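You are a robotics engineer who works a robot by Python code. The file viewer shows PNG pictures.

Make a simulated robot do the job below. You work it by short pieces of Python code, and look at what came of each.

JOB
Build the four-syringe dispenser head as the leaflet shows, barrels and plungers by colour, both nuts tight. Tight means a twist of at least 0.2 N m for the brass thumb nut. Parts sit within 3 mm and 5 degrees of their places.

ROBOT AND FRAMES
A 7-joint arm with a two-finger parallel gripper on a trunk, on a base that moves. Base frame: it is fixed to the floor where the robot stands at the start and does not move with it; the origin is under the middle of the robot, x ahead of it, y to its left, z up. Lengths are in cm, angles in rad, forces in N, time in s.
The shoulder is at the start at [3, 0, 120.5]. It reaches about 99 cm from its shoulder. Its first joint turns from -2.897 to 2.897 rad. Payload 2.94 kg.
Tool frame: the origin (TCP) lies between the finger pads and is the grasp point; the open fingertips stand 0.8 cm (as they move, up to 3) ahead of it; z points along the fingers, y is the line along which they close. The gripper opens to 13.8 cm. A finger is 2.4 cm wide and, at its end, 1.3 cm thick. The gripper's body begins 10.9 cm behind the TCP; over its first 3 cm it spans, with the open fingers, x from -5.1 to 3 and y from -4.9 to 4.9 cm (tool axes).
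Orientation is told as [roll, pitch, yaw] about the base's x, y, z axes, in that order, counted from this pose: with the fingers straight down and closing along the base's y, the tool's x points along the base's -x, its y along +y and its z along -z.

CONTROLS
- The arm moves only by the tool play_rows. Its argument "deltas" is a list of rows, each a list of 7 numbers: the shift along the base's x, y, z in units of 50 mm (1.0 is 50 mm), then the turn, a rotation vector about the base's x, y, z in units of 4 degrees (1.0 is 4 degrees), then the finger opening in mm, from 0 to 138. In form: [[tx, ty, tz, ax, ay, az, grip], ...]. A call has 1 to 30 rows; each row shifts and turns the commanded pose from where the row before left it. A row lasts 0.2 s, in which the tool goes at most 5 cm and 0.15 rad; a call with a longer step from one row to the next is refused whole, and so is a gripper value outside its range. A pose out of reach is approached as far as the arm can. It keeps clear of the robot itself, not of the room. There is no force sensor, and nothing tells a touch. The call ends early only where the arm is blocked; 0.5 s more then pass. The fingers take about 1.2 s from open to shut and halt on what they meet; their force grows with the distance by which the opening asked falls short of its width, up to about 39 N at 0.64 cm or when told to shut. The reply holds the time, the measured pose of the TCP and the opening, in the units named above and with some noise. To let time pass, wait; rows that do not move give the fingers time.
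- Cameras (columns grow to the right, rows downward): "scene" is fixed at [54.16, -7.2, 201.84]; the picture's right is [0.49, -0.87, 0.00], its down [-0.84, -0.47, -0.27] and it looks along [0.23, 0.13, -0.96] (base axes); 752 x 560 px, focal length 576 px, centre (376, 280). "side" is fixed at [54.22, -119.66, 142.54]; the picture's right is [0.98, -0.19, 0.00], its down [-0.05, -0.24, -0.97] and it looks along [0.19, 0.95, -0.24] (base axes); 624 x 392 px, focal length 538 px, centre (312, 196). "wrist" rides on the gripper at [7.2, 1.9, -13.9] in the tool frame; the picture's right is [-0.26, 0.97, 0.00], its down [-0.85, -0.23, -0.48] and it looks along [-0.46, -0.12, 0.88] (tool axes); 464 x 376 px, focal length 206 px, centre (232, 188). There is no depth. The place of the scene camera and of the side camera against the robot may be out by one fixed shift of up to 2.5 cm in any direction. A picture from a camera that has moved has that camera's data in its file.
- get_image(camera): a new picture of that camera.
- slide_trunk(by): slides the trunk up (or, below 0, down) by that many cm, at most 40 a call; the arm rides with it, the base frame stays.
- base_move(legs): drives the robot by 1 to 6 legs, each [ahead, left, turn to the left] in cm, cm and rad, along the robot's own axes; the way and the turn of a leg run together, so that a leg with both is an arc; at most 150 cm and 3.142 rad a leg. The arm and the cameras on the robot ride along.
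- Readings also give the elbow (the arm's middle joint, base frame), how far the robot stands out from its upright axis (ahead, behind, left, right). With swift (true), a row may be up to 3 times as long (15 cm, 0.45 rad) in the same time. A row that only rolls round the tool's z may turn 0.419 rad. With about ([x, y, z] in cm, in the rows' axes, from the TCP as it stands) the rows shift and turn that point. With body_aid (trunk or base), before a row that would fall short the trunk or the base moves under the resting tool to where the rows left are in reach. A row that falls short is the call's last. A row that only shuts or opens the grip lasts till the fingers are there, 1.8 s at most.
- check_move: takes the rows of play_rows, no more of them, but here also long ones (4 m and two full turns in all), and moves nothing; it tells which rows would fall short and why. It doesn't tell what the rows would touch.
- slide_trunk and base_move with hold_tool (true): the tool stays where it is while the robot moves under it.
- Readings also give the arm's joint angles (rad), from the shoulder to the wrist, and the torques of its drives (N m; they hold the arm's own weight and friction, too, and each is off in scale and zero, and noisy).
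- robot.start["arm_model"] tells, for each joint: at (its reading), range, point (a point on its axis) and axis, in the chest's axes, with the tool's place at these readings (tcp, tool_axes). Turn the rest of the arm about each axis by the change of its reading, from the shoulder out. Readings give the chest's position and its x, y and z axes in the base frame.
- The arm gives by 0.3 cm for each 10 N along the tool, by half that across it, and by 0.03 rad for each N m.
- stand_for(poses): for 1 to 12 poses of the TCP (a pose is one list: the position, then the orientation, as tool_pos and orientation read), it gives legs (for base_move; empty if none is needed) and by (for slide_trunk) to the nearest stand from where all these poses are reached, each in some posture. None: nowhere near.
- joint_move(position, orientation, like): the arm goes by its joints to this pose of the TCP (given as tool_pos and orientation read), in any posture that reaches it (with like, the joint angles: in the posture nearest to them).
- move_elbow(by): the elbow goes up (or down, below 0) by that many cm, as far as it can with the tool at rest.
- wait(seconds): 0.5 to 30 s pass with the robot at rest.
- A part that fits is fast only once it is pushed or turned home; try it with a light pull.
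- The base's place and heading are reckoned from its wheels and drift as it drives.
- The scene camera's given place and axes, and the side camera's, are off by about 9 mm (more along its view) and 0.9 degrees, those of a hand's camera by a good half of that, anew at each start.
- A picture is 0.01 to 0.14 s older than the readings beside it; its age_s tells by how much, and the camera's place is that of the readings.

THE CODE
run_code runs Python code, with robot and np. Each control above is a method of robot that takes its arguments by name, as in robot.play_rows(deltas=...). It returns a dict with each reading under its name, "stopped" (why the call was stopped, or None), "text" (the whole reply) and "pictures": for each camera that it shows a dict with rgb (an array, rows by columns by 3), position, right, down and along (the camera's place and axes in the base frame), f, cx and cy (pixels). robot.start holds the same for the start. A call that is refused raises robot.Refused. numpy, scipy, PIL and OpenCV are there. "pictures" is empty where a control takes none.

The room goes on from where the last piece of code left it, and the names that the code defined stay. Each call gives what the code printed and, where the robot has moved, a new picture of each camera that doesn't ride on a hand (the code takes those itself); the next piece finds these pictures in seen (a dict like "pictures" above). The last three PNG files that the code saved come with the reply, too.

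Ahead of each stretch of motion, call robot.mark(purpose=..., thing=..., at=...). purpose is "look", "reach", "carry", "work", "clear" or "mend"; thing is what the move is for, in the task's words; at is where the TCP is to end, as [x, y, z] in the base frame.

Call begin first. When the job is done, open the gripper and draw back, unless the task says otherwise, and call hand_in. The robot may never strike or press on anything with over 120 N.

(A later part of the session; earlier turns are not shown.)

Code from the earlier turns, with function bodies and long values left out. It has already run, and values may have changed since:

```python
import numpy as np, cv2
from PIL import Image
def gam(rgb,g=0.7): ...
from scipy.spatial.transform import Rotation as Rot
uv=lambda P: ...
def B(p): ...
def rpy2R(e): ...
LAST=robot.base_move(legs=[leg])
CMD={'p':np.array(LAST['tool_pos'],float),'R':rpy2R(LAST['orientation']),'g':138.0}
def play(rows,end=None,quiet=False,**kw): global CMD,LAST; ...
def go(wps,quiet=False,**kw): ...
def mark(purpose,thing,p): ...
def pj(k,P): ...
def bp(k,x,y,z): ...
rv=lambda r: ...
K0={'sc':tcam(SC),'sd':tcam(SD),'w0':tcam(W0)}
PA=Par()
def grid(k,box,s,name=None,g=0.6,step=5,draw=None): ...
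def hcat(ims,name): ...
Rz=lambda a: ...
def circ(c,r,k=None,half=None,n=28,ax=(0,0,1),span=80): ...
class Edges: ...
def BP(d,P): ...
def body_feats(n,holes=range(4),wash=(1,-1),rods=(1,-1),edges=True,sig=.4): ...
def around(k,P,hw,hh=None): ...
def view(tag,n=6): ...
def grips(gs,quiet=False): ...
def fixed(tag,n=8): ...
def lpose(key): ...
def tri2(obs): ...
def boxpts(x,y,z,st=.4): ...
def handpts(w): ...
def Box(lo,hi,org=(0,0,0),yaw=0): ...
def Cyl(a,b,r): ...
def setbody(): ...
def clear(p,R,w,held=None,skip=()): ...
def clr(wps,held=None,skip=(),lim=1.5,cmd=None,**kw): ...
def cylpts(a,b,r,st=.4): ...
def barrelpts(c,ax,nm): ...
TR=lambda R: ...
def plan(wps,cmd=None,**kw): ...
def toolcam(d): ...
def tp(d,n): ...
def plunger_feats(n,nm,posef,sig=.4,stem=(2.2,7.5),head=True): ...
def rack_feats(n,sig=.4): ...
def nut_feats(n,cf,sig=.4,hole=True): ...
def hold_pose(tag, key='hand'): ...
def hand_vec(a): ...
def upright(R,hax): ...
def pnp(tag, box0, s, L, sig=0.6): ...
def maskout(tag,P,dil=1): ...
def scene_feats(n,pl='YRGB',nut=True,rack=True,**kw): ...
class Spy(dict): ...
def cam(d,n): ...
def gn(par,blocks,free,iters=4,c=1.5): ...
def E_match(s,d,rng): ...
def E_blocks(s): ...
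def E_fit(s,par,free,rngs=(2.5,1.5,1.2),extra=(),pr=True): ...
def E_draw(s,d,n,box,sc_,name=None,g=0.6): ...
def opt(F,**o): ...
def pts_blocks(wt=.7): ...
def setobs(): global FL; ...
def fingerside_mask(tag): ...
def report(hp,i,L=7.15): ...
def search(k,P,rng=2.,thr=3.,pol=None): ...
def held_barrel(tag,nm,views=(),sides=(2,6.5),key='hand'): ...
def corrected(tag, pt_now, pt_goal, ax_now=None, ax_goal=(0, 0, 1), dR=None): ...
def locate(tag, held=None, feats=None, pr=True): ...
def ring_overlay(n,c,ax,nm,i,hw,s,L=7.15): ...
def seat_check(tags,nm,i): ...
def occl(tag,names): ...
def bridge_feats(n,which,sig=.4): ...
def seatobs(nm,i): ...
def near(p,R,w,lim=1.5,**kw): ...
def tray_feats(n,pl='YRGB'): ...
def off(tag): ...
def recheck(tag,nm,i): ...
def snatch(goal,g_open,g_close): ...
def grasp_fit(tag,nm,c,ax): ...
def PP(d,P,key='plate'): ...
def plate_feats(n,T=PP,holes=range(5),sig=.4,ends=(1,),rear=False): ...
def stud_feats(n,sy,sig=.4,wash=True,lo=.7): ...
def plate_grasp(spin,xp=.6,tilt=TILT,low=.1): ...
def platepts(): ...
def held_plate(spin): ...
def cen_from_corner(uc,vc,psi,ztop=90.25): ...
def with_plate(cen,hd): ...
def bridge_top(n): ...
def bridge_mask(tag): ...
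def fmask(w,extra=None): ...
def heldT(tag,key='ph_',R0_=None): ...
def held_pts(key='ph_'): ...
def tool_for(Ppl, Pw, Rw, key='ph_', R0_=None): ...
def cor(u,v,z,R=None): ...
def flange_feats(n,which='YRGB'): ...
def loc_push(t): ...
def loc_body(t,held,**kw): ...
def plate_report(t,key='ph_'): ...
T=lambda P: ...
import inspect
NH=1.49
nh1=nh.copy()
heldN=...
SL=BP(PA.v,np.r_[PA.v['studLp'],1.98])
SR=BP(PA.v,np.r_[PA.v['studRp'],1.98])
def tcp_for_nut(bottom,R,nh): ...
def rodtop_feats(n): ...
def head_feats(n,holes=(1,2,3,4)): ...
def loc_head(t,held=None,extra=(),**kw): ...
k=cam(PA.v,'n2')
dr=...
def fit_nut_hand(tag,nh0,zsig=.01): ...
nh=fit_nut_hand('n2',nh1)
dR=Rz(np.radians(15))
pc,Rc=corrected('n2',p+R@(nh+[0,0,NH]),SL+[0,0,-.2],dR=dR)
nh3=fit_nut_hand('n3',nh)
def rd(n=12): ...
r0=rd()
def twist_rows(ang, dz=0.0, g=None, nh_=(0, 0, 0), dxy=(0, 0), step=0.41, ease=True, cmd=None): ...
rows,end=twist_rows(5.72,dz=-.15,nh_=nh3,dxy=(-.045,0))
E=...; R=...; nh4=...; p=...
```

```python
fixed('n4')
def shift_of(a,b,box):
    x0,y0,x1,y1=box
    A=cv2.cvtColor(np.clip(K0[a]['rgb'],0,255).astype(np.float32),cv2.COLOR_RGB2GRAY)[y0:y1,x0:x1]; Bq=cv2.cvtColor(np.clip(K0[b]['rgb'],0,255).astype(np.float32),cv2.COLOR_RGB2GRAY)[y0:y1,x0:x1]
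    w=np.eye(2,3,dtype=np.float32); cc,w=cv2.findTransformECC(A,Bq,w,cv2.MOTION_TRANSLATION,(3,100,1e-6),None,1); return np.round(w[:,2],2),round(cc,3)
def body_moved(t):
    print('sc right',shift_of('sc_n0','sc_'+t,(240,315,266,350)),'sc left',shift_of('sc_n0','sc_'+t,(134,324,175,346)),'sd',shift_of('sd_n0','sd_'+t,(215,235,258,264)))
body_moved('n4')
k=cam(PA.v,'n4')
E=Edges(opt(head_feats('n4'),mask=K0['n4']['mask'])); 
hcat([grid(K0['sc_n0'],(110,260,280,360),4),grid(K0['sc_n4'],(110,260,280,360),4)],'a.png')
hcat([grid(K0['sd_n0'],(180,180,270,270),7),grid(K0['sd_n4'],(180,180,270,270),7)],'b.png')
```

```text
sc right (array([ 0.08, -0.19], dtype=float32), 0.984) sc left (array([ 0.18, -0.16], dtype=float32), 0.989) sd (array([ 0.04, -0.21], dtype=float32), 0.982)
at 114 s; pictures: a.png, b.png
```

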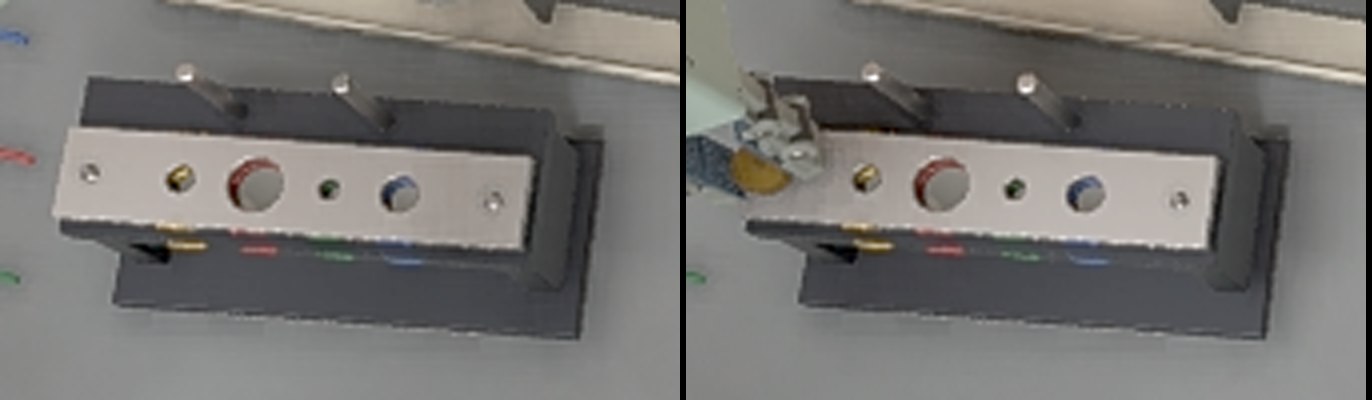

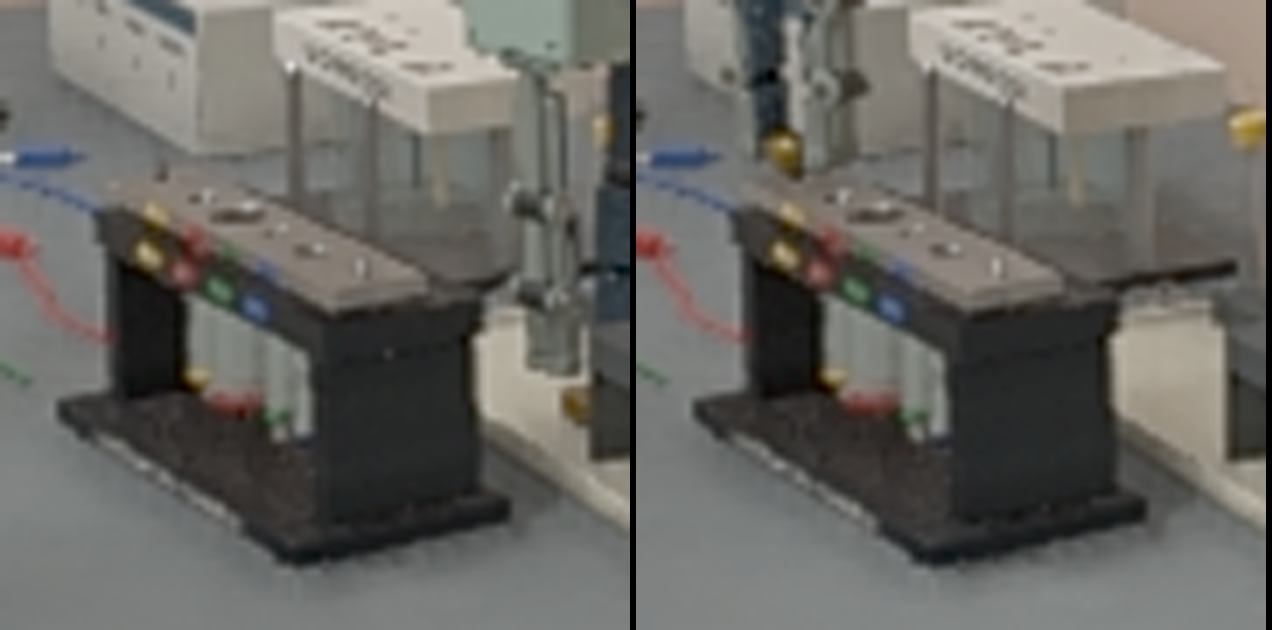

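```python
rows,end=twist_rows(.62,dz=-.02,nh_=nh4,step=.35)
e=end['R']@np.array([nh4[0],nh4[1],0]); e[2]=0
rows+= [[0,0,0,0,0,0,36.]]; end['g']=36.
r2,end2=twist_rows(-6.3,dz=0,g=36.,dxy=uv(e)[:2],cmd=end)
print(len(rows+r2))
play(rows+r2,end2)
view('n5'); E=loc_head('n5',heldN)
p,R=tp(PA.v,'n5')
def fit_nut_on(tag,S,z0):
    # the nut's top, on the stud's axis
    PA.add('nz',np.r_[S[:2],z0],[.04,.04,.5])
    F=[(tag,lambda d,k:circ(d['nz'],1.24,n=28),.4),(tag,lambda d,k:circ(d['nz'],.29,n=12),.3)]
    E=Edges(opt(F,mask=K0[tag]['mask'])); E.fit(PA,['nz'],rngs=(3,2,1.3,1.)); return PA.v['nz'].copy()
nz=fit_nut_on('n5',SL,101.2); print('tcp',p,off('n5'),'nut top',nz,'in tool',R.T@(nz-p))
Image.fromarray(cv2.resize(gam(K0['n5']['rgb'],.8),None,fx=2.5,fy=2.5,interpolation=cv2.INTER_CUBIC)).save('a.png')
k=cam(PA.v,'n5'); grid(k,around(k,nz,30),12,'b.png',g=.8,draw=[(pj(k,circ(nz,1.24,n=30)),(255,0,0))]);
```

```text
20
t 118.3 tcp [ 65.357  21.363 102.68 ] cmd [ 65.442  21.414 102.871] rot err deg [ 0.099 -0.128  0.319] grip 3.63 stopped None
  q [-0.658, 0.401, -0.094, 1.958, 0.052, 0.782, -2.833] tau [-0.29, -15.41, 0.27, -6.75, 0.02, -0.15, -0.19] chest [14.01, 17.99, 120.6] elbow [ 38.699  16.077 152.21 ]
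n5 tcp(cam) [ 65.458  21.371 103.058] minus cmd [ 0.015 -0.043  0.187] rot [ 0.08 -0.02  0.31]
edges 150 median |r|/sig 0.59
   e_n5 [-0.059 -0.018 -0.008  0.    -0.001 -0.001] +- [0.027 0.023 0.03  0.001 0.002 0.001]
edges 40 median |r|/sig 0.32
   nz [ 65.392  21.295 101.512] +- [0.029 0.014 0.062]
tcp [ 65.408  21.36  103.047] [-0.034 -0.055  0.176] nut top [ 65.392  21.295 101.512] in tool [-0.009  0.069  1.534]
at 118 s; pictures: scene, side, a.png, b.png
```

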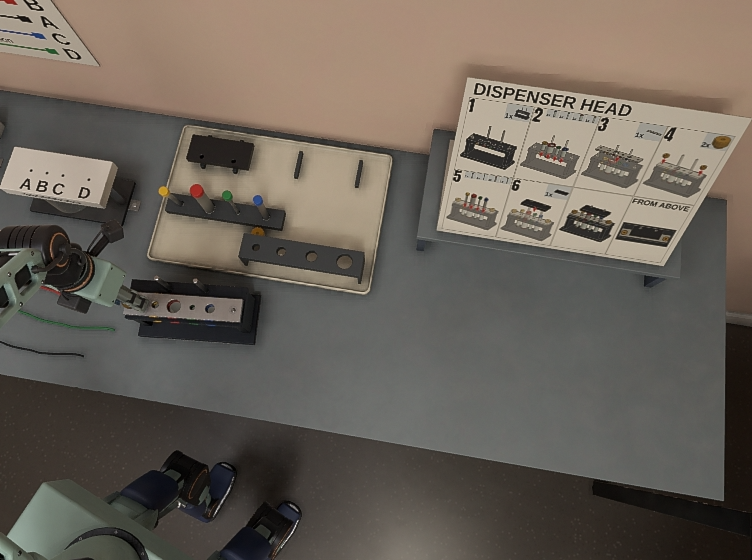

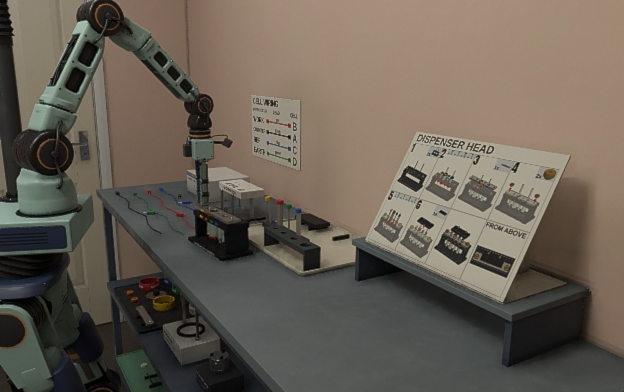

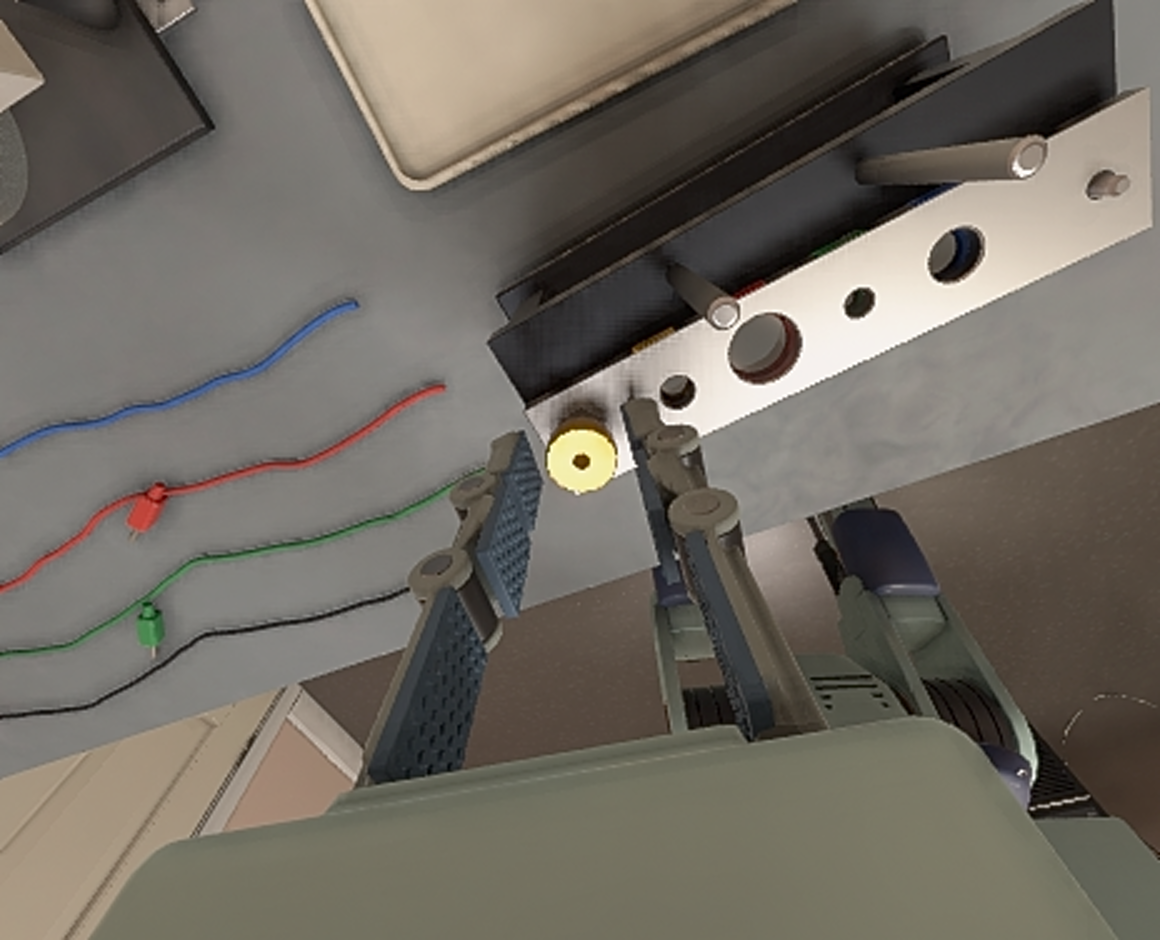

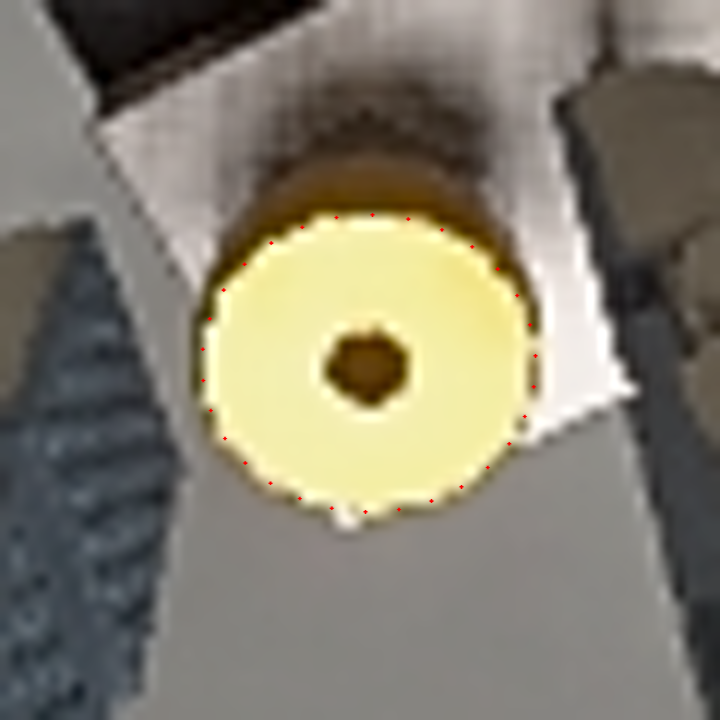

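```python
fixed('n5',n=12)
for t in('n3','n4','n5'):
    PA.add('nh',np.array(nh3),[.3,.3,1.])
    def cf(d):
        p,R=tp(d,t); return p+R@d['nh']
    F=[(t,lambda d,k:circ(cf(d),1.24,n=40),.4),(t,lambda d,k:circ(cf(d),.29,n=12),.3)]
    Edges(opt(F,mask=K0['n3']['mask'])).fit(PA,['nh'],rngs=(2,1.3,1.))
ims=[]
for t in('sd_n4','sd_n5'):
    k=cam(PA.v,t); ims.append(grid(k,around(k,SL,16),18,draw=[(pj(k,circ(np.r_[SL[:2],101.25],1.3,n=20)),(255,0,0)),(pj(k,circ(np.r_[SL[:2],99.4],.34,n=8)),(0,255,0))]))
hcat(ims,'a.png'); ims=[]
for t in('sc_n4','sc_n5'):
    k=cam(PA.v,t); ims.append(grid(k,around(k,SL,20),15,draw=[(pj(k,circ(np.r_[SL[:2],101.25],1.24,n=20)),(255,0,0))]))
hcat(ims,'b.png')
ims=[]
for t in('n3','n4','n5'):
    k=cam(PA.v,t); ims.append(grid(k,(210,156,256,204),10,g=.8))
hcat(ims,'c.png')
```

```text
edges 33 median |r|/sig 0.41
   nh [-0.086  0.019  1.655] +- [0.055 0.019 0.112]
edges 31 median |r|/sig 0.39
   nh [-0.098  0.025  1.675] +- [0.058 0.021 0.12 ]
edges 31 median |r|/sig 0.3
   nh [0.014 0.068 1.49 ] +- [0.056 0.019 0.116]
at 118 s; pictures: a.png, b.png, c.png
```

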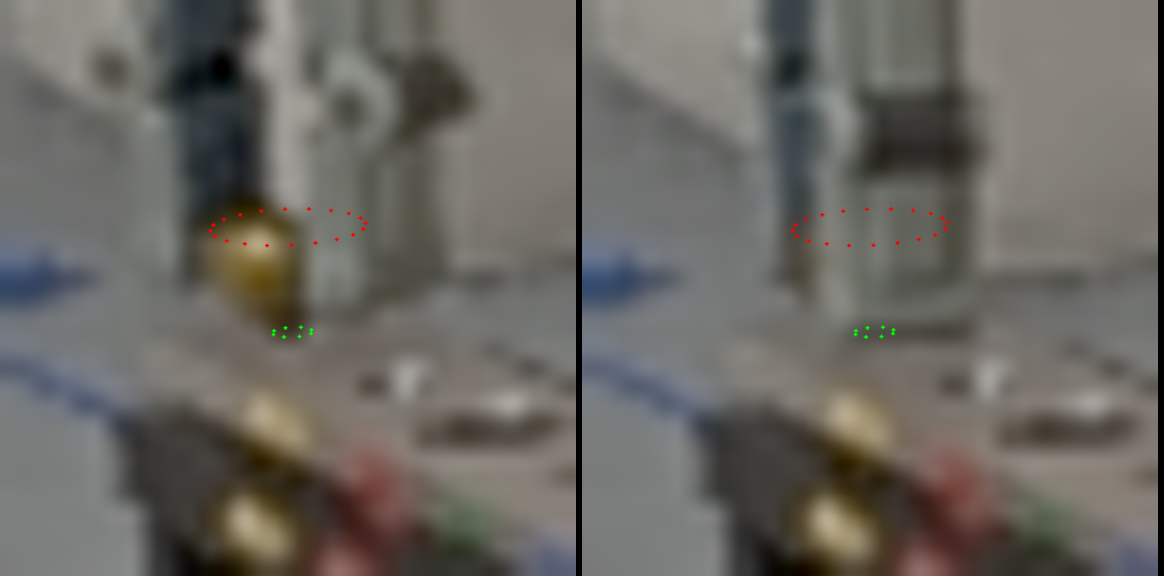

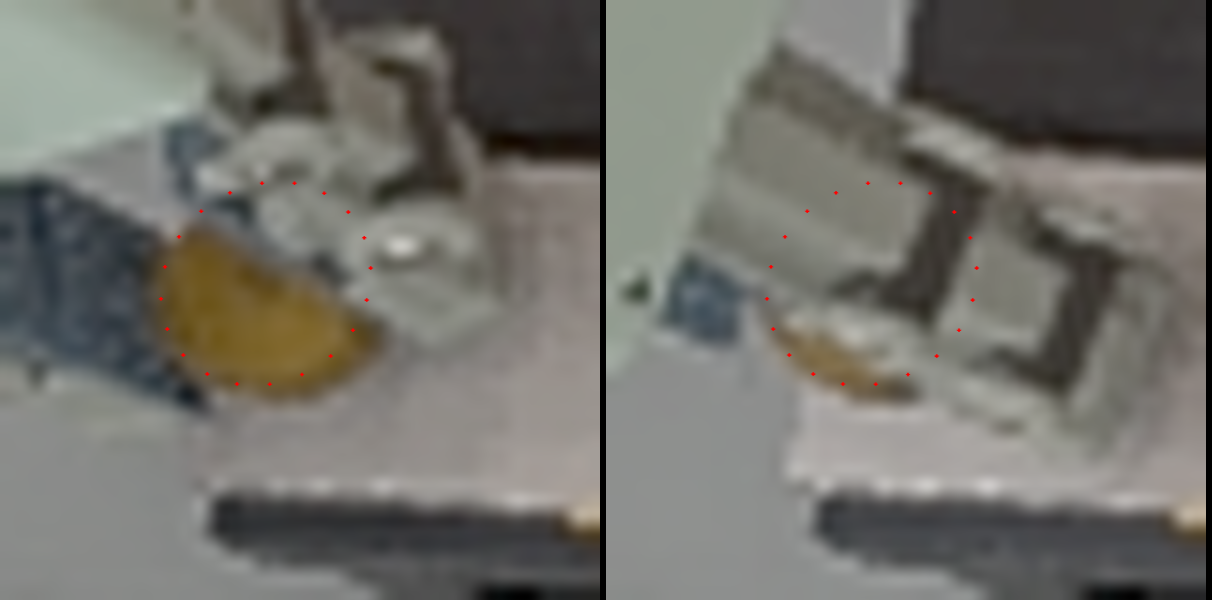

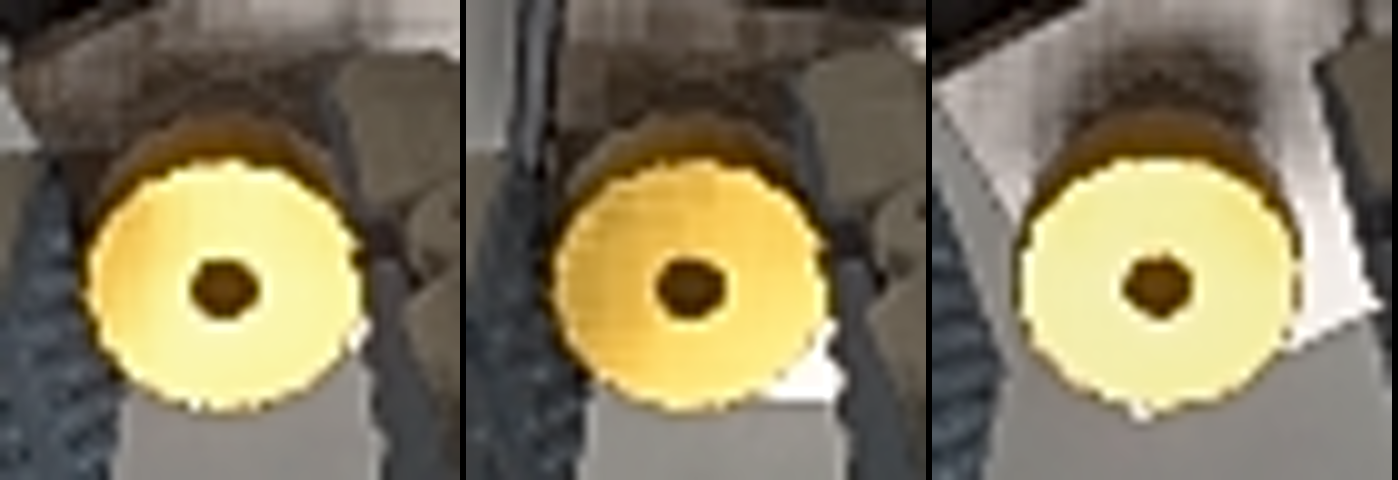

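```python
def loc_nut(t,zg):
    view(t); loc_head(t,heldN); p,R=tp(PA.v,t); nz=fit_nut_on(t,SCUR,zg); print(t,'tcp',p,'off',off(t),'nut top',nz,'on-axis z',nz[2]-((nz-SCUR)[:2]@(cam(PA.v,t)['p']-nz)[:2])/np.sum((cam(PA.v,t)['p']-nz)[:2]**2)*(cam(PA.v,t)['p']-nz)[2],'in tool',R.T@(nz-p)); return nz
SCUR=SL
grips([23])
rows,end=twist_rows(6.3,dz=-.12,dxy=(-.04,-.05))
play(rows,end)
loc_nut('n6',101.2)
k=cam(PA.v,'n6'); Image.fromarray(cv2.resize(gam(K0['n6']['rgb'],.8),None,fx=2.5,fy=2.5,interpolation=cv2.INTER_CUBIC)).save('a.png')
```

```text
t 118.9 tcp [ 65.354  21.353 102.68 ] cmd [ 65.442  21.414 102.871] rot err deg [ 0.099 -0.128  0.319] grip 2.63 stopped None
  q [-0.656, 0.401, -0.094, 1.958, 0.054, 0.782, -2.834] tau [0.6, -14.97, -0.23, -7.02, -0.03, -0.12, -0.21] chest [14.02, 17.98, 120.6] elbow [ 38.699  16.077 152.21 ]
t 122.7 tcp [ 65.303  21.213 102.71 ] cmd [ 65.402  21.364 102.751] rot err deg [ 0.129 -0.308  0.137] grip 2.63 stopped None
  q [-1.553, 0.983, -1.408, 1.96, 1.059, 1.227, 2.67] tau [0.11, -13.8, -8.46, -5.56, 0.01, -0.47, -0.08] chest [14.0, 17.97, 120.5] elbow [ 36.185  38.161 140.06 ]
n6 tcp(cam) [ 65.349  21.355 102.806] minus cmd [-0.053 -0.009  0.056] rot [ 0.177 -0.08   0.1  ]
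edges 130 median |r|/sig 0.65
   e_n6 [ 0.06  -0.067 -0.131  0.003  0.     0.005] +- [0.027 0.026 0.032 0.001 0.002 0.001]
edges 26 median |r|/sig 0.55
   nz [ 65.373  21.283 101.21 ] +- [0.032 0.018 0.069]
n6 tcp [ 65.388  21.294 102.688] off [-0.014 -0.07  -0.063] nut top [ 65.373  21.283 101.21 ] on-axis z 101.20410068709741 in tool [-0.014  0.022  1.478]
at 123 s; pictures: scene, side, a.png
```

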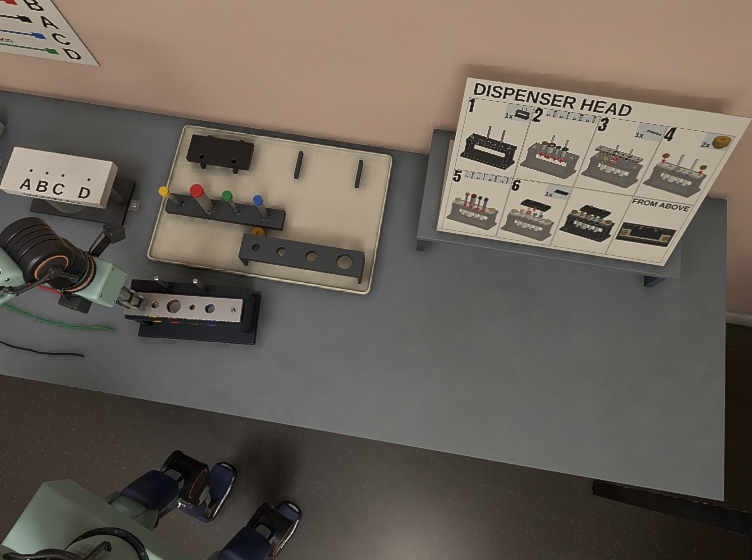

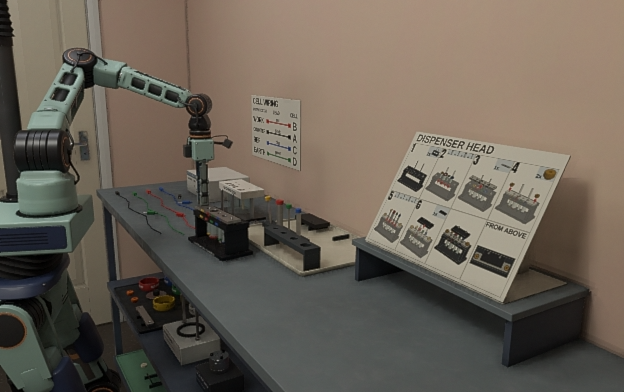

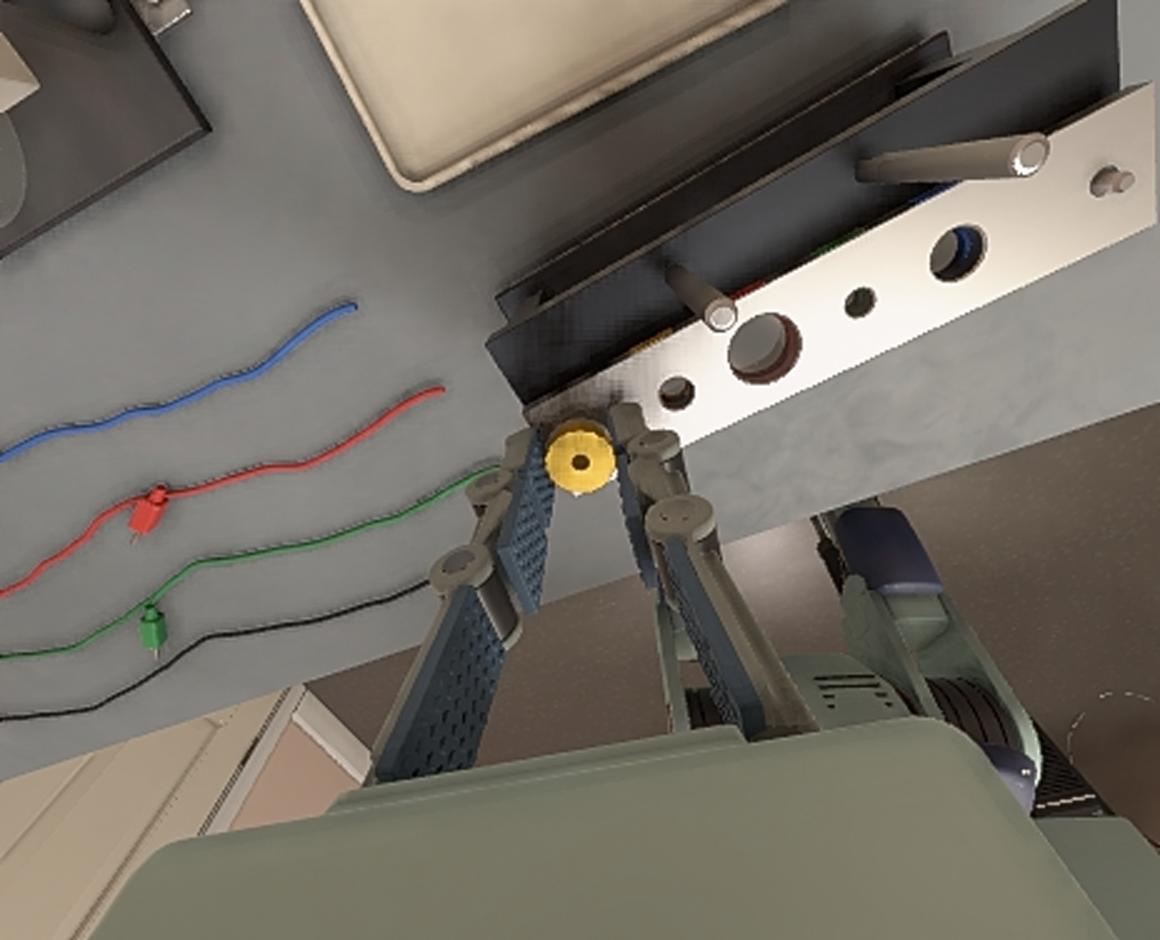

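```python
from scipy.optimize import least_squares
def gray(t,g=.6): return cv2.cvtColor(gam(K0[t]['rgb'],g),cv2.COLOR_RGB2GRAY)
def track(a,b,pts,hw=7,guess=None):
    A=gray(a).astype(np.float32);Bq=gray(b).astype(np.float32); out=[]
    hp=lambda I:cv2.GaussianBlur(I,(0,0),.8)-cv2.GaussianBlur(I,(0,0),4)
    A=hp(A);Bq=hp(Bq)
    for i,(x,y) in enumerate(pts):
        T=cv2.getRectSubPix(A,(2*hw+1,2*hw+1),(float(x-.5),float(y-.5))); gx,gy=(x,y) if guess is None else guess[i]
        w=np.array([[1,0,gx-.5-hw],[0,1,gy-.5-hw]],np.float32)
        try: cc,w=cv2.findTransformECC(T,Bq,w,cv2.MOTION_TRANSLATION,(3,60,1e-5),None,1); out.append((w[0,2]+hw+.5,w[1,2]+hw+.5,cc))
        except cv2.error: out.append((x,y,0))
    return np.array(out)
k5=cam(PA.v,'n5')
tabpx=np.array([(355,303),(443,386),(147,512),(150,623),(412,186),(205,636),(260,366),(305,462),(210,128),(195,558),(285,690)][:-1])/2.5
P_tab=np.array([bp(k5,x,y,88.8) for x,y in tabpx])
P_body=np.array([PP(PA.v,[PA.v['ph'][i],0,0]) for i in(1,2,3,4)]+[SR-[0,0,.3]]+[BP(PA.v,[3.63,s*3.4,7]) for s in(1,-1)]+[BP(PA.v,[4.83,10.77,0]),PP(PA.v,[10.65,-2.11,0]),PP(PA.v,[-10.65,2.11,0]),PP(PA.v,[-10.65,-2.11,0])])
def relpose(a,b,Pb=P_body,Pt_=P_tab,pr=True):
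    ka=cam(PA.v,a); kb0=cam(PA.v,b); out={}
    P=np.vstack([Pb,Pt_]); xa=pj(ka,P); ok=(xa[:,0]>9)&(xa[:,0]<455)&(xa[:,1]>9)&(xa[:,1]<367); P=P[ok]; xa=xa[ok]; isb=(np.arange(len(ok))<len(Pb))[ok]
    tr=track(a,b,xa,guess=pj(kb0,P)); good=tr[:,2]>.85
    def kk(x): q=dict(ka); q['p']=ka['p']+x[:3]; q['M']=rv(x[3:])@ka['M']; return q
    f=lambda x:(pj(kk(x),P[good])-tr[good,:2]).ravel()
    s=least_squares(f,np.zeros(6),loss='soft_l1',f_scale=.15)
    cov=np.linalg.inv(s.jac.T@s.jac)*max(np.mean(s.fun**2),.01)
    pa,Ra=tp(PA.v,a); q=kk(s.x); pb=q['p']+rv(s.x[3:])@(pa-ka['p'])
    if pr: print(a,'->',b,'n',good.sum(),'d tcp',pb-pa,'cam',s.x[:3],'+-',np.sqrt(np.diag(cov))[:3],'rot',np.degrees(s.x[3:]),'rms',np.sqrt(np.mean(s.fun**2)))
    return pb-pa,np.c_[xa,tr[:,:2]-xa,tr[:,2],pj(q,P)-tr[:,:2],isb]
d,tb=relpose('n5','n6'); print(np.round(tb,2))
d,tb=relpose('n5','n3')
```

```text
n5 -> n6 n 15 d tcp [ 0.008 -0.061 -0.148] cam [ 0.003 -0.155 -0.167] +- [0.022 0.014 0.011] rot [ 0.162  0.071 -0.395] rms 0.1703847240018091
[[270.69 156.87  -0.4    0.68   0.99   0.06  -0.11   1.  ]
 [305.45 139.81  -0.06   0.21   1.    -0.09   0.05   1.  ]
 [343.12 121.32   0.16  -0.16   1.     0.01   0.03   1.  ]
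 [381.68 102.4    0.66  -0.5    0.98  -0.04  -0.07   1.  ]
 [444.76  74.33   1.51  -1.43   0.98   0.07   0.06   1.  ]
 [289.44 125.32  -0.92   0.86   0.96  -0.06  -0.07   1.  ]
 [411.1   63.13   0.     0.     0.     0.67  -0.87   1.  ]
 [194.74 136.36  -0.96   0.59   0.99   0.06   0.27   1.  ]
 [208.45 164.64  -0.4    0.12   0.81  -0.29   0.83   1.  ]
 [142.   121.2   -0.72   0.7    0.99   0.16   0.12   0.  ]
 [177.2  154.4   -0.24   0.97   0.98  -0.    -0.32   0.  ]
 [ 58.8  204.8    0.     0.     0.     0.49   1.21   0.  ]
 [ 60.   249.2    0.98   1.     0.97  -0.02  -0.     0.  ]
 [164.8   74.4   -1.01   0.52   0.99   0.06  -0.     0.  ]
 [ 82.   254.4    0.     0.     0.     0.89   0.9    0.  ]
 [104.   146.4   -0.26   0.73   0.97  -0.03   0.35   0.  ]
 [122.   184.8   -0.56   1.13   0.99   0.61  -0.18   0.  ]
 [ 84.    51.2   -1.07   1.11   0.99  -0.15  -0.01   0.  ]
 [ 78.   223.2    0.81   1.06   0.98  -0.22  -0.01   0.  ]]
n5 -> n3 n 17 d tcp [ 0.096 -0.075  0.283] cam [0.26  0.197 0.255] +- [0.065 0.064 0.035] rot [0.221 0.114 2.426] rms 0.40511034965196396
at 123 s; pictures: none, as the robot has not moved
```

```python
def unwind(ang=2*np.pi,dz=.1,g=34.,dxy=(0,0),gc=25.):
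    e=dict(CMD); e['g']=g
    r,e=twist_rows(-ang,dz=dz,g=g,dxy=dxy,cmd=e); rows=[[0,0,0,0,0,0,g]]+r
    if gc is not None: rows.append([0,0,0,0,0,0,gc]); e['g']=gc
    return play(rows,e)
def wind(ang=2*np.pi,dz=None,quiet=False,**kw):
    r,e=twist_rows(ang,dz=-.1*ang/2/np.pi if dz is None else dz,**kw); return play(r,e,quiet)
def nut_px(t):
    nh_=fit_nut_hand(t,np.array([0,0,1.5])); return nh_
unwind()
view('n7'); relpose('n5','n7'); nut_px('n7')
wind()
view('n8'); relpose('n5','n8'); nut_px('n8')
for t in('n5','n6'): nut_px(t)
```

```text
t 127.9 tcp [ 65.26   21.388 102.6  ] cmd [ 65.402  21.364 102.851] rot err deg [-0.13  -0.097  0.366] grip 2.63 stopped None
  q [-0.665, 0.403, -0.101, 1.96, 0.052, 0.778, -2.815] tau [1.61, -14.08, -1.15, -7.14, -0.46, 0.1, -0.15] chest [14.17, 17.95, 120.59] elbow [ 38.427  16.208 152.19 ]
n7 tcp(cam) [ 65.409  21.273 103.025] minus cmd [ 0.006 -0.091  0.175] rot [-0.069 -0.146  0.31 ]
n5 -> n7 n 18 d tcp [-0.029 -0.053 -0.085] cam [-0.065 -0.15  -0.089] +- [0.034 0.026 0.02 ] rot [-0.032  0.039 -0.788] rms 0.26251636354096075
edges 26 median |r|/sig 0.27
   nh [0.061 0.024 1.501] +- [0.01 0.01 0.01]
t 131.7 tcp [ 65.26   21.388 102.57 ] cmd [ 65.402  21.364 102.751] rot err deg [-0.154  0.138 -0.092] grip 2.58 stopped None
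  q [-1.552, 0.979, -1.405, 1.96, 1.054, 1.223, 2.676] tau [1.1, -13.39, -8.61, -4.04, -0.5, -0.62, -0.11] chest [14.18, 17.97, 120.55] elbow [ 36.226  38.071 139.98 ]
n8 tcp(cam) [ 65.413  21.332 102.81 ] minus cmd [ 0.01  -0.032  0.06 ] rot [-0.08  -0.015  0.   ]
n5 -> n8 n 11 d tcp [-0.042 -0.079 -0.111] cam [-0.026 -0.259 -0.161] +- [0.019 0.017 0.009] rot [ 0.323  0.227 -0.72 ] rms 0.12909132246168337
edges 27 median |r|/sig 0.51
   nh [0.086 0.007 1.501] +- [0.01  0.011 0.01 ]
edges 40 median |r|/sig 0.31
   nh [0.008 0.074 1.5  ] +- [0.01  0.008 0.01 ]
edges 26 median |r|/sig 0.55
   nh [-0.026  0.023  1.5  ] +- [0.01  0.011 0.01 ]
at 132 s; pictures: scene, side
```

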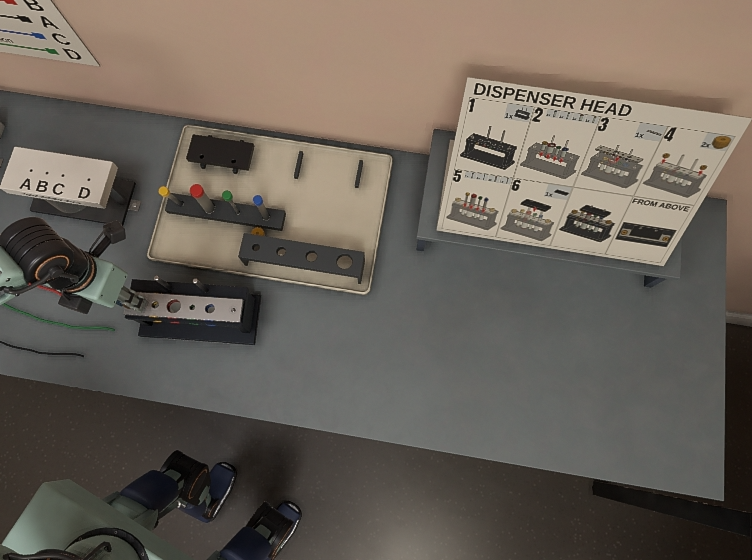

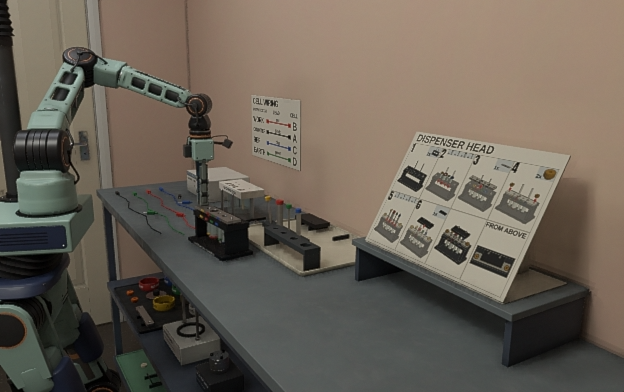

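```python
def nut_rel(ref,t,Pb=None,Pt_=None):
    d,_=relpose(ref,t,P_body if Pb is None else Pb,P_tab if Pt_ is None else Pt_,pr=False)
    h=fit_nut_hand_q(t); h0=fit_nut_hand_q(ref); p,R=tp(PA.v,ref)
    dn=d+R@(h-h0); ray=cam(PA.v,ref)['p']-(p+R@h0); z=dn[2]-dn[:2]@ray[:2]/(ray[:2]@ray[:2])*ray[2]
    return round(float(z),3),np.round(d,2),np.round(h,2)
import io,contextlib
def fit_nut_hand_q(t):
    with contextlib.redirect_stdout(io.StringIO()): return fit_nut_hand(t,np.array([0,0,1.5]))
def viewq(t,n=6):
    with contextlib.redirect_stdout(io.StringIO()): return view(t,n)
for t in('n6','n7','n8'): print(t,nut_rel('n5',t))
cyc=3
for i in range(2):
    cyc+=1
    unwind(dz=.07); viewq(f'na{cyc}'); print(cyc,'before',nut_rel('n5',f'na{cyc}'))
    wind(dz=-.09); viewq(f'nb{cyc}'); print(cyc,'after',nut_rel('n5',f'nb{cyc}'))
    if LAST['joint torques'][6]>-0.03: print('torque up'); break
fixed('n9'); body_moved('n9')
Image.fromarray(cv2.resize(gam(K0[f'nb{cyc}']['rgb'],.8),None,fx=2.5,fy=2.5,interpolation=cv2.INTER_CUBIC)).save('a.png')
```

```text
n6 (-0.118, array([ 0.01, -0.06, -0.15]), array([-0.03,  0.02,  1.5 ]))
n7 (-0.146, array([-0.03, -0.05, -0.09]), array([0.06, 0.02, 1.5 ]))
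n8 (-0.208, array([-0.04, -0.08, -0.11]), array([0.09, 0.01, 1.5 ]))
t 136.4 tcp [ 65.301  21.383 102.56 ] cmd [ 65.402  21.364 102.821] rot err deg [-0.195 -0.146  0.137] grip 2.54 stopped None
  q [-0.677, 0.405, -0.115, 1.962, 0.059, 0.775, -2.815] tau [1.83, -14.55, -1.27, -6.6, -0.53, 0.2, -0.21] chest [14.18, 17.97, 120.64] elbow [ 38.507  16.339 152.14 ]
4 before (-0.202, array([ 0.02, -0.05, -0.11]), array([0.03, 0.03, 1.5 ]))
t 140.2 tcp [ 65.128  21.287 102.48 ] cmd [ 65.402  21.364 102.731] rot err deg [ 0.13   0.097 -0.093] grip 2.54 stopped None
  q [-1.55, 0.99, -1.407, 1.962, 1.066, 1.232, 2.667] tau [1.19, -13.5, -9.47, -4.89, -0.45, -0.98, -0.05] chest [14.15, 17.99, 120.6] elbow [ 36.489  37.858 139.55 ]
4 after (-0.285, array([-0.12, -0.05, -0.25]), array([0.14, 0.  , 1.5 ]))
t 145.1 tcp [ 65.208  21.332 102.37 ] cmd [ 65.402  21.364 102.801] rot err deg [-0.186 -0.089  0.308] grip 2.55 stopped None
  q [-0.665, 0.407, -0.101, 1.963, 0.052, 0.771, -2.815] tau [1.61, -14.44, -1.27, -6.75, -0.48, 0.12, -0.19] chest [14.18, 17.96, 120.56] elbow [ 38.914  16.084 152.31 ]
5 before (-0.281, array([-0.04, -0.07, -0.35]), array([ 0.01, -0.02,  1.5 ]))
t 148.9 tcp [ 65.333  21.265 102.23 ] cmd [ 65.402  21.364 102.711] rot err deg [ 0.065  0.048 -0.264] grip 2.61 stopped None
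  q [-1.55, 0.984, -1.398, 1.963, 1.065, 1.22, 2.672] tau [1.0, -13.34, -8.52, -4.59, -0.34, -0.67, -0.13] chest [14.18, 17.97, 120.61] elbow [ 36.381  38.292 140.05 ]
5 after (-0.351, array([-0.07, -0.06, -0.45]), array([ 0.02, -0.01,  1.5 ]))
sc right (array([ 0.07, -0.2 ], dtype=float32), 0.981) sc left (array([ 0.15, -0.14], dtype=float32), 0.992) sd (array([ 0.06, -0.21], dtype=float32), 0.98)
at 149 s; pictures: scene, side, a.png
```

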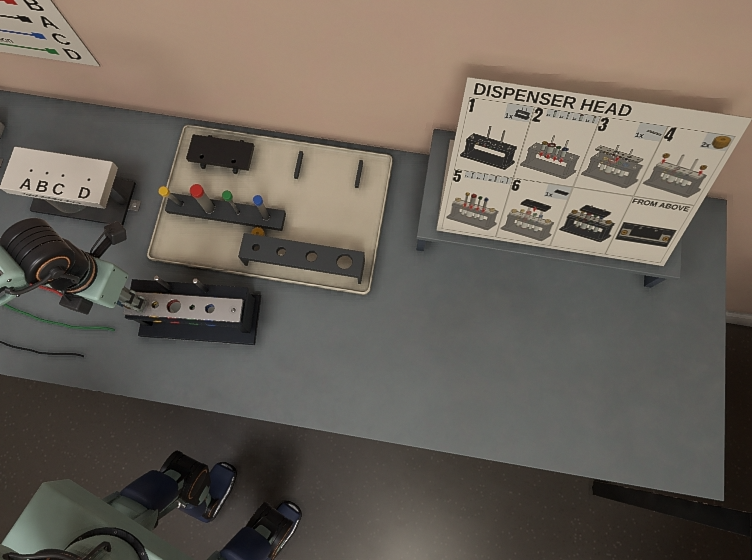

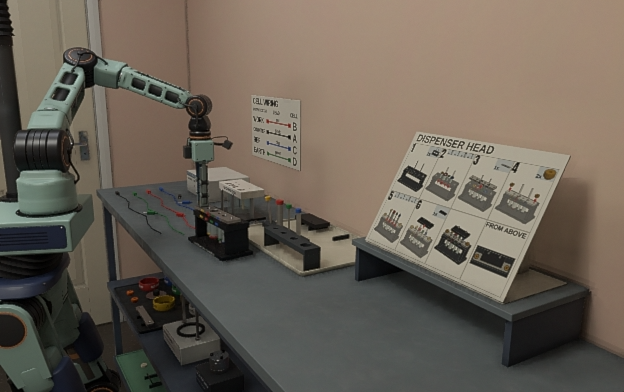

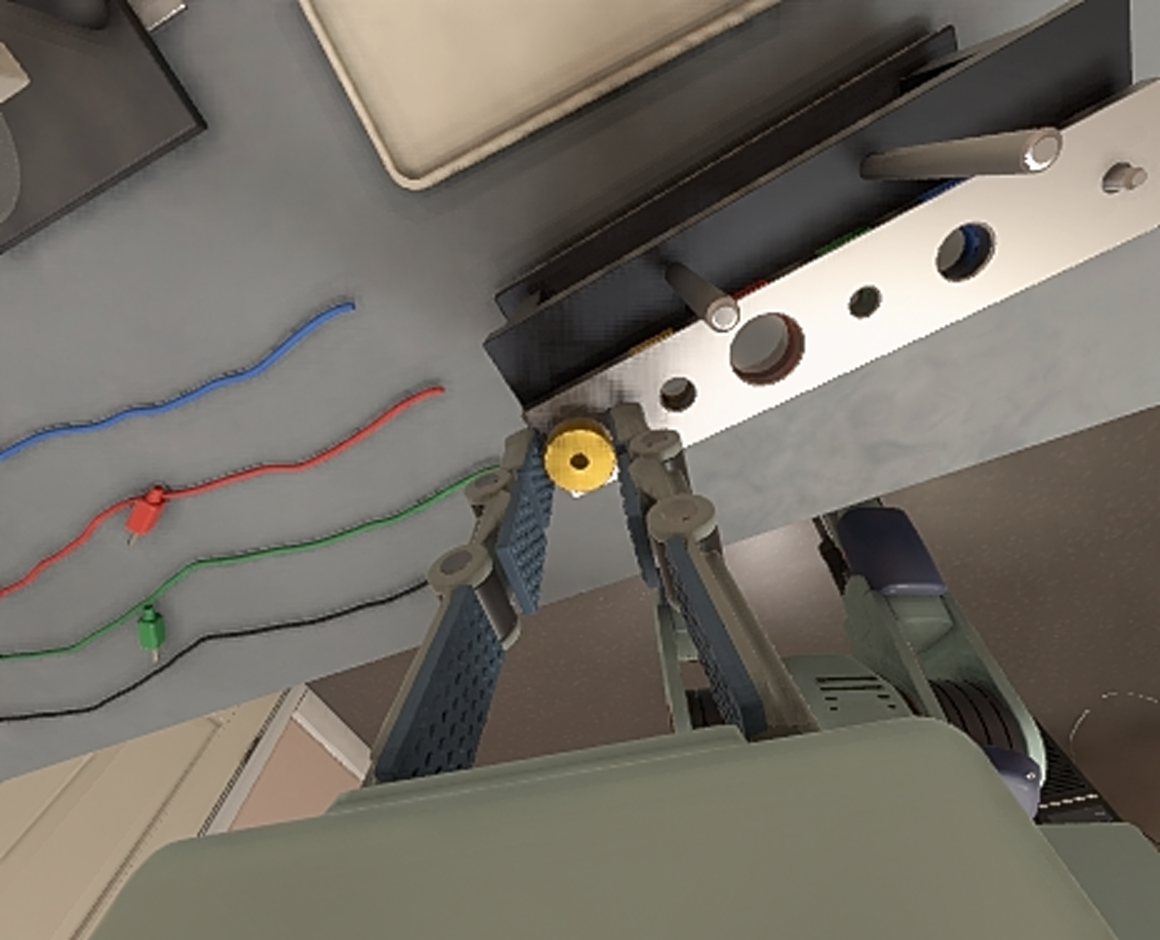

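```python
last=nut_rel('n5',f'nb{cyc}')
def cycle(ref,last,ztarget=-.15,pre='n',Pb=None,Pt_=None):
    global cyc
    cyc+=1
    unwind(dz=float(np.clip(ztarget-last[1][2],-.1,.4))); viewq(f'{pre}a{cyc}'); b=nut_rel(ref,f'{pre}a{cyc}',Pb,Pt_); print(cyc,'before',b)
    wind(dz=-.08); viewq(f'{pre}b{cyc}'); a=nut_rel(ref,f'{pre}b{cyc}',Pb,Pt_); print(cyc,'after',a)
    return a
for i in range(3):
    prev=last; last=cycle('n5',last)
    if LAST['joint torques'][6]>-0.02 or prev[0]-last[0]<.03: print('stop: torque/height'); break
fixed('n9'); body_moved('n9')
Image.fromarray(cv2.resize(gam(K0[f'nb{cyc}']['rgb'],.8),None,fx=2.5,fy=2.5,interpolation=cv2.INTER_CUBIC)).save('a.png')
```

```text
t 153.6 tcp [ 65.333  21.297 102.47 ] cmd [ 65.402  21.364 103.011] rot err deg [ 0.138 -0.251  0.309] grip 2.61 stopped None
  q [-0.674, 0.403, -0.117, 1.963, 0.068, 0.775, -2.831] tau [1.48, -14.81, -1.47, -6.53, -0.52, 0.28, -0.21] chest [14.17, 17.97, 120.57] elbow [ 38.785  16.226 152.43 ]
6 before (-0.343, array([-0.01, -0.07, -0.19]), array([0.08, 0.04, 1.5 ]))
t 157.5 tcp [ 65.276  21.286 102.65 ] cmd [ 65.402  21.364 102.931] rot err deg [ 0.324 -0.163 -0.092] grip 2.61 stopped None
  q [-1.552, 0.991, -1.415, 1.963, 1.072, 1.236, 2.662] tau [0.44, -13.25, -7.31, -4.31, -0.57, -0.25, -0.15] chest [14.18, 17.95, 120.56] elbow [ 36.139  38.241 139.9  ]
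6 after (-0.358, array([-0.01, -0.08, -0.13]), array([0.11, 0.04, 1.5 ]))
stop: torque/height
sc right (array([ 0.09, -0.19], dtype=float32), 0.981) sc left (array([ 0.18, -0.19], dtype=float32), 0.988) sd (array([ 0.06, -0.22], dtype=float32), 0.978)
at 157 s; pictures: scene, side, a.png
```

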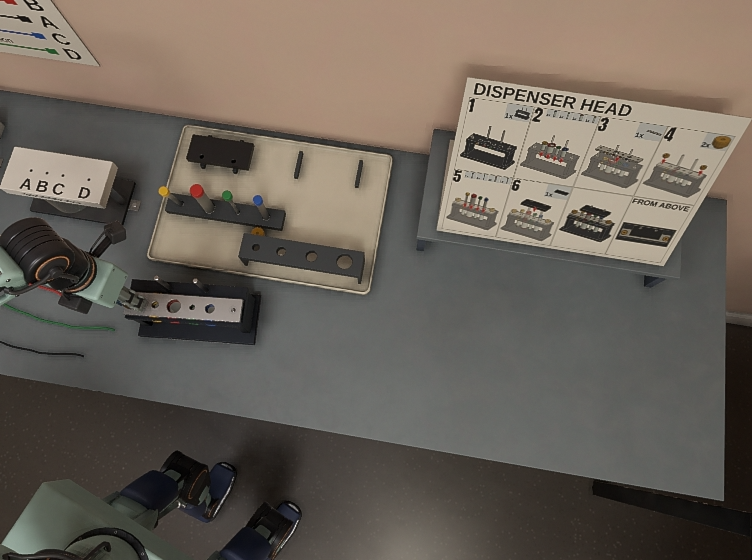

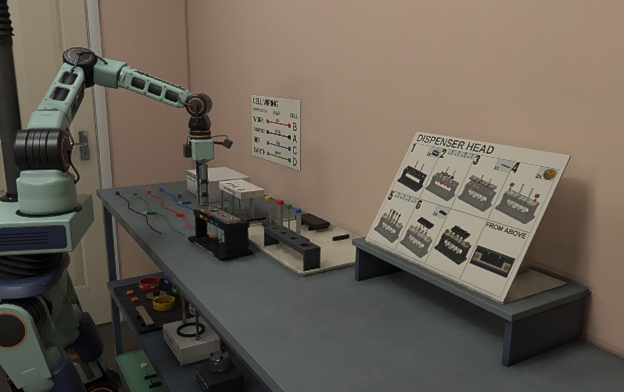

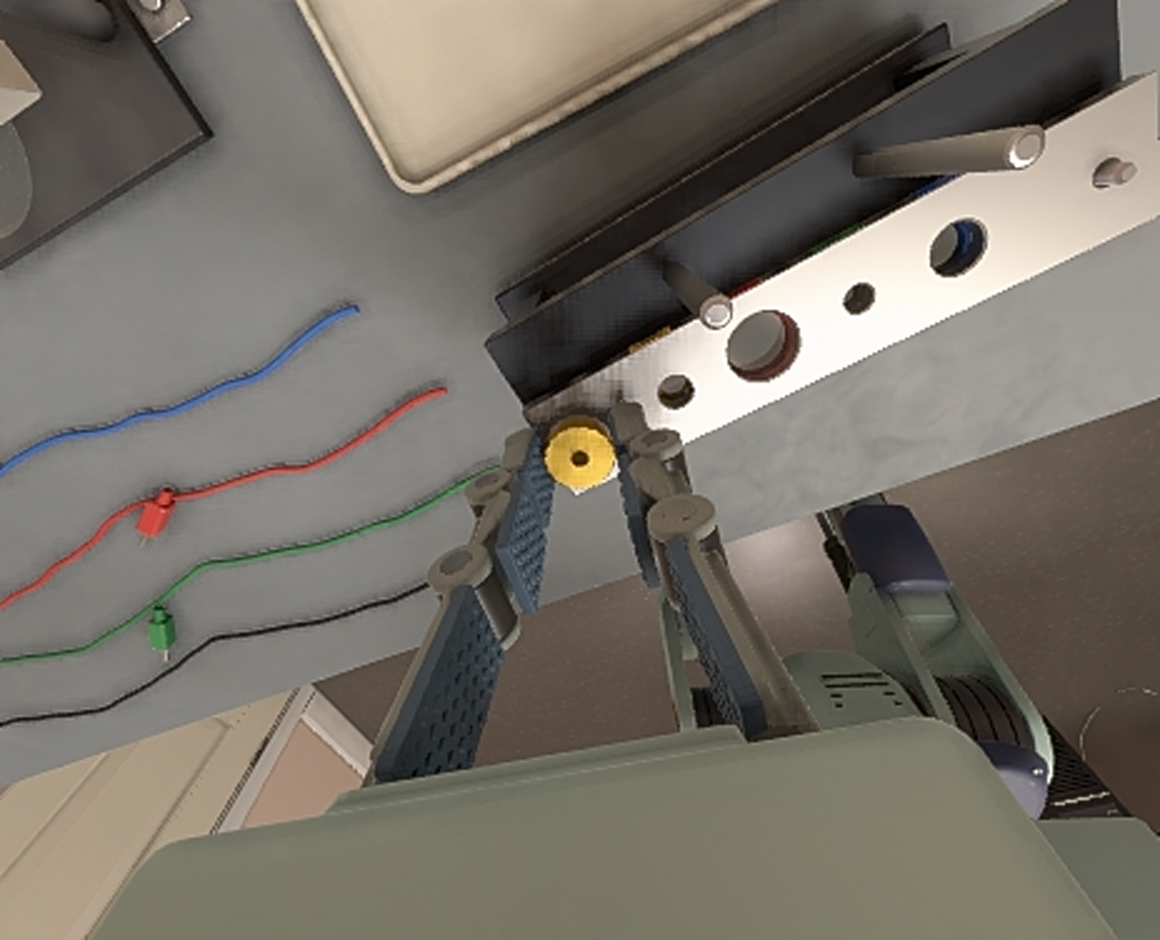

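```python
def rep(): 
    R=rpy2R(LAST['orientation']); print('t',LAST['time'],'tau',LAST['joint torques'],'q7',LAST['joint angles'][6],'yaw err',round(float(np.degrees(Rot.from_matrix(R@CMD['R'].T).as_rotvec()[2])),2),'grip',LAST['gripper_width'],'tcp',uv(np.array(LAST['tool_pos'])))
e=dict(CMD); e['g']=21.5
r,e=twist_rows(.14,g=21.5,cmd=e,step=.08)
play([[0,0,0,0,0,0,21.5]]+r,e,quiet=True); rep()
fixed('n9'); body_moved('n9')
```

```text
t 158.8 tau [1.28, -12.79, -8.91, -4.05, -0.47, -0.72, -0.05] q7 2.793 yaw err 0.14 grip 2.61 tcp [ 65.261  21.302 102.61 ]
sc right (array([ 0.11, -0.2 ], dtype=float32), 0.982) sc left (array([ 0.14, -0.22], dtype=float32), 0.989) sd (array([ 0.07, -0.2 ], dtype=float32), 0.978)
at 159 s; pictures: scene, side
```

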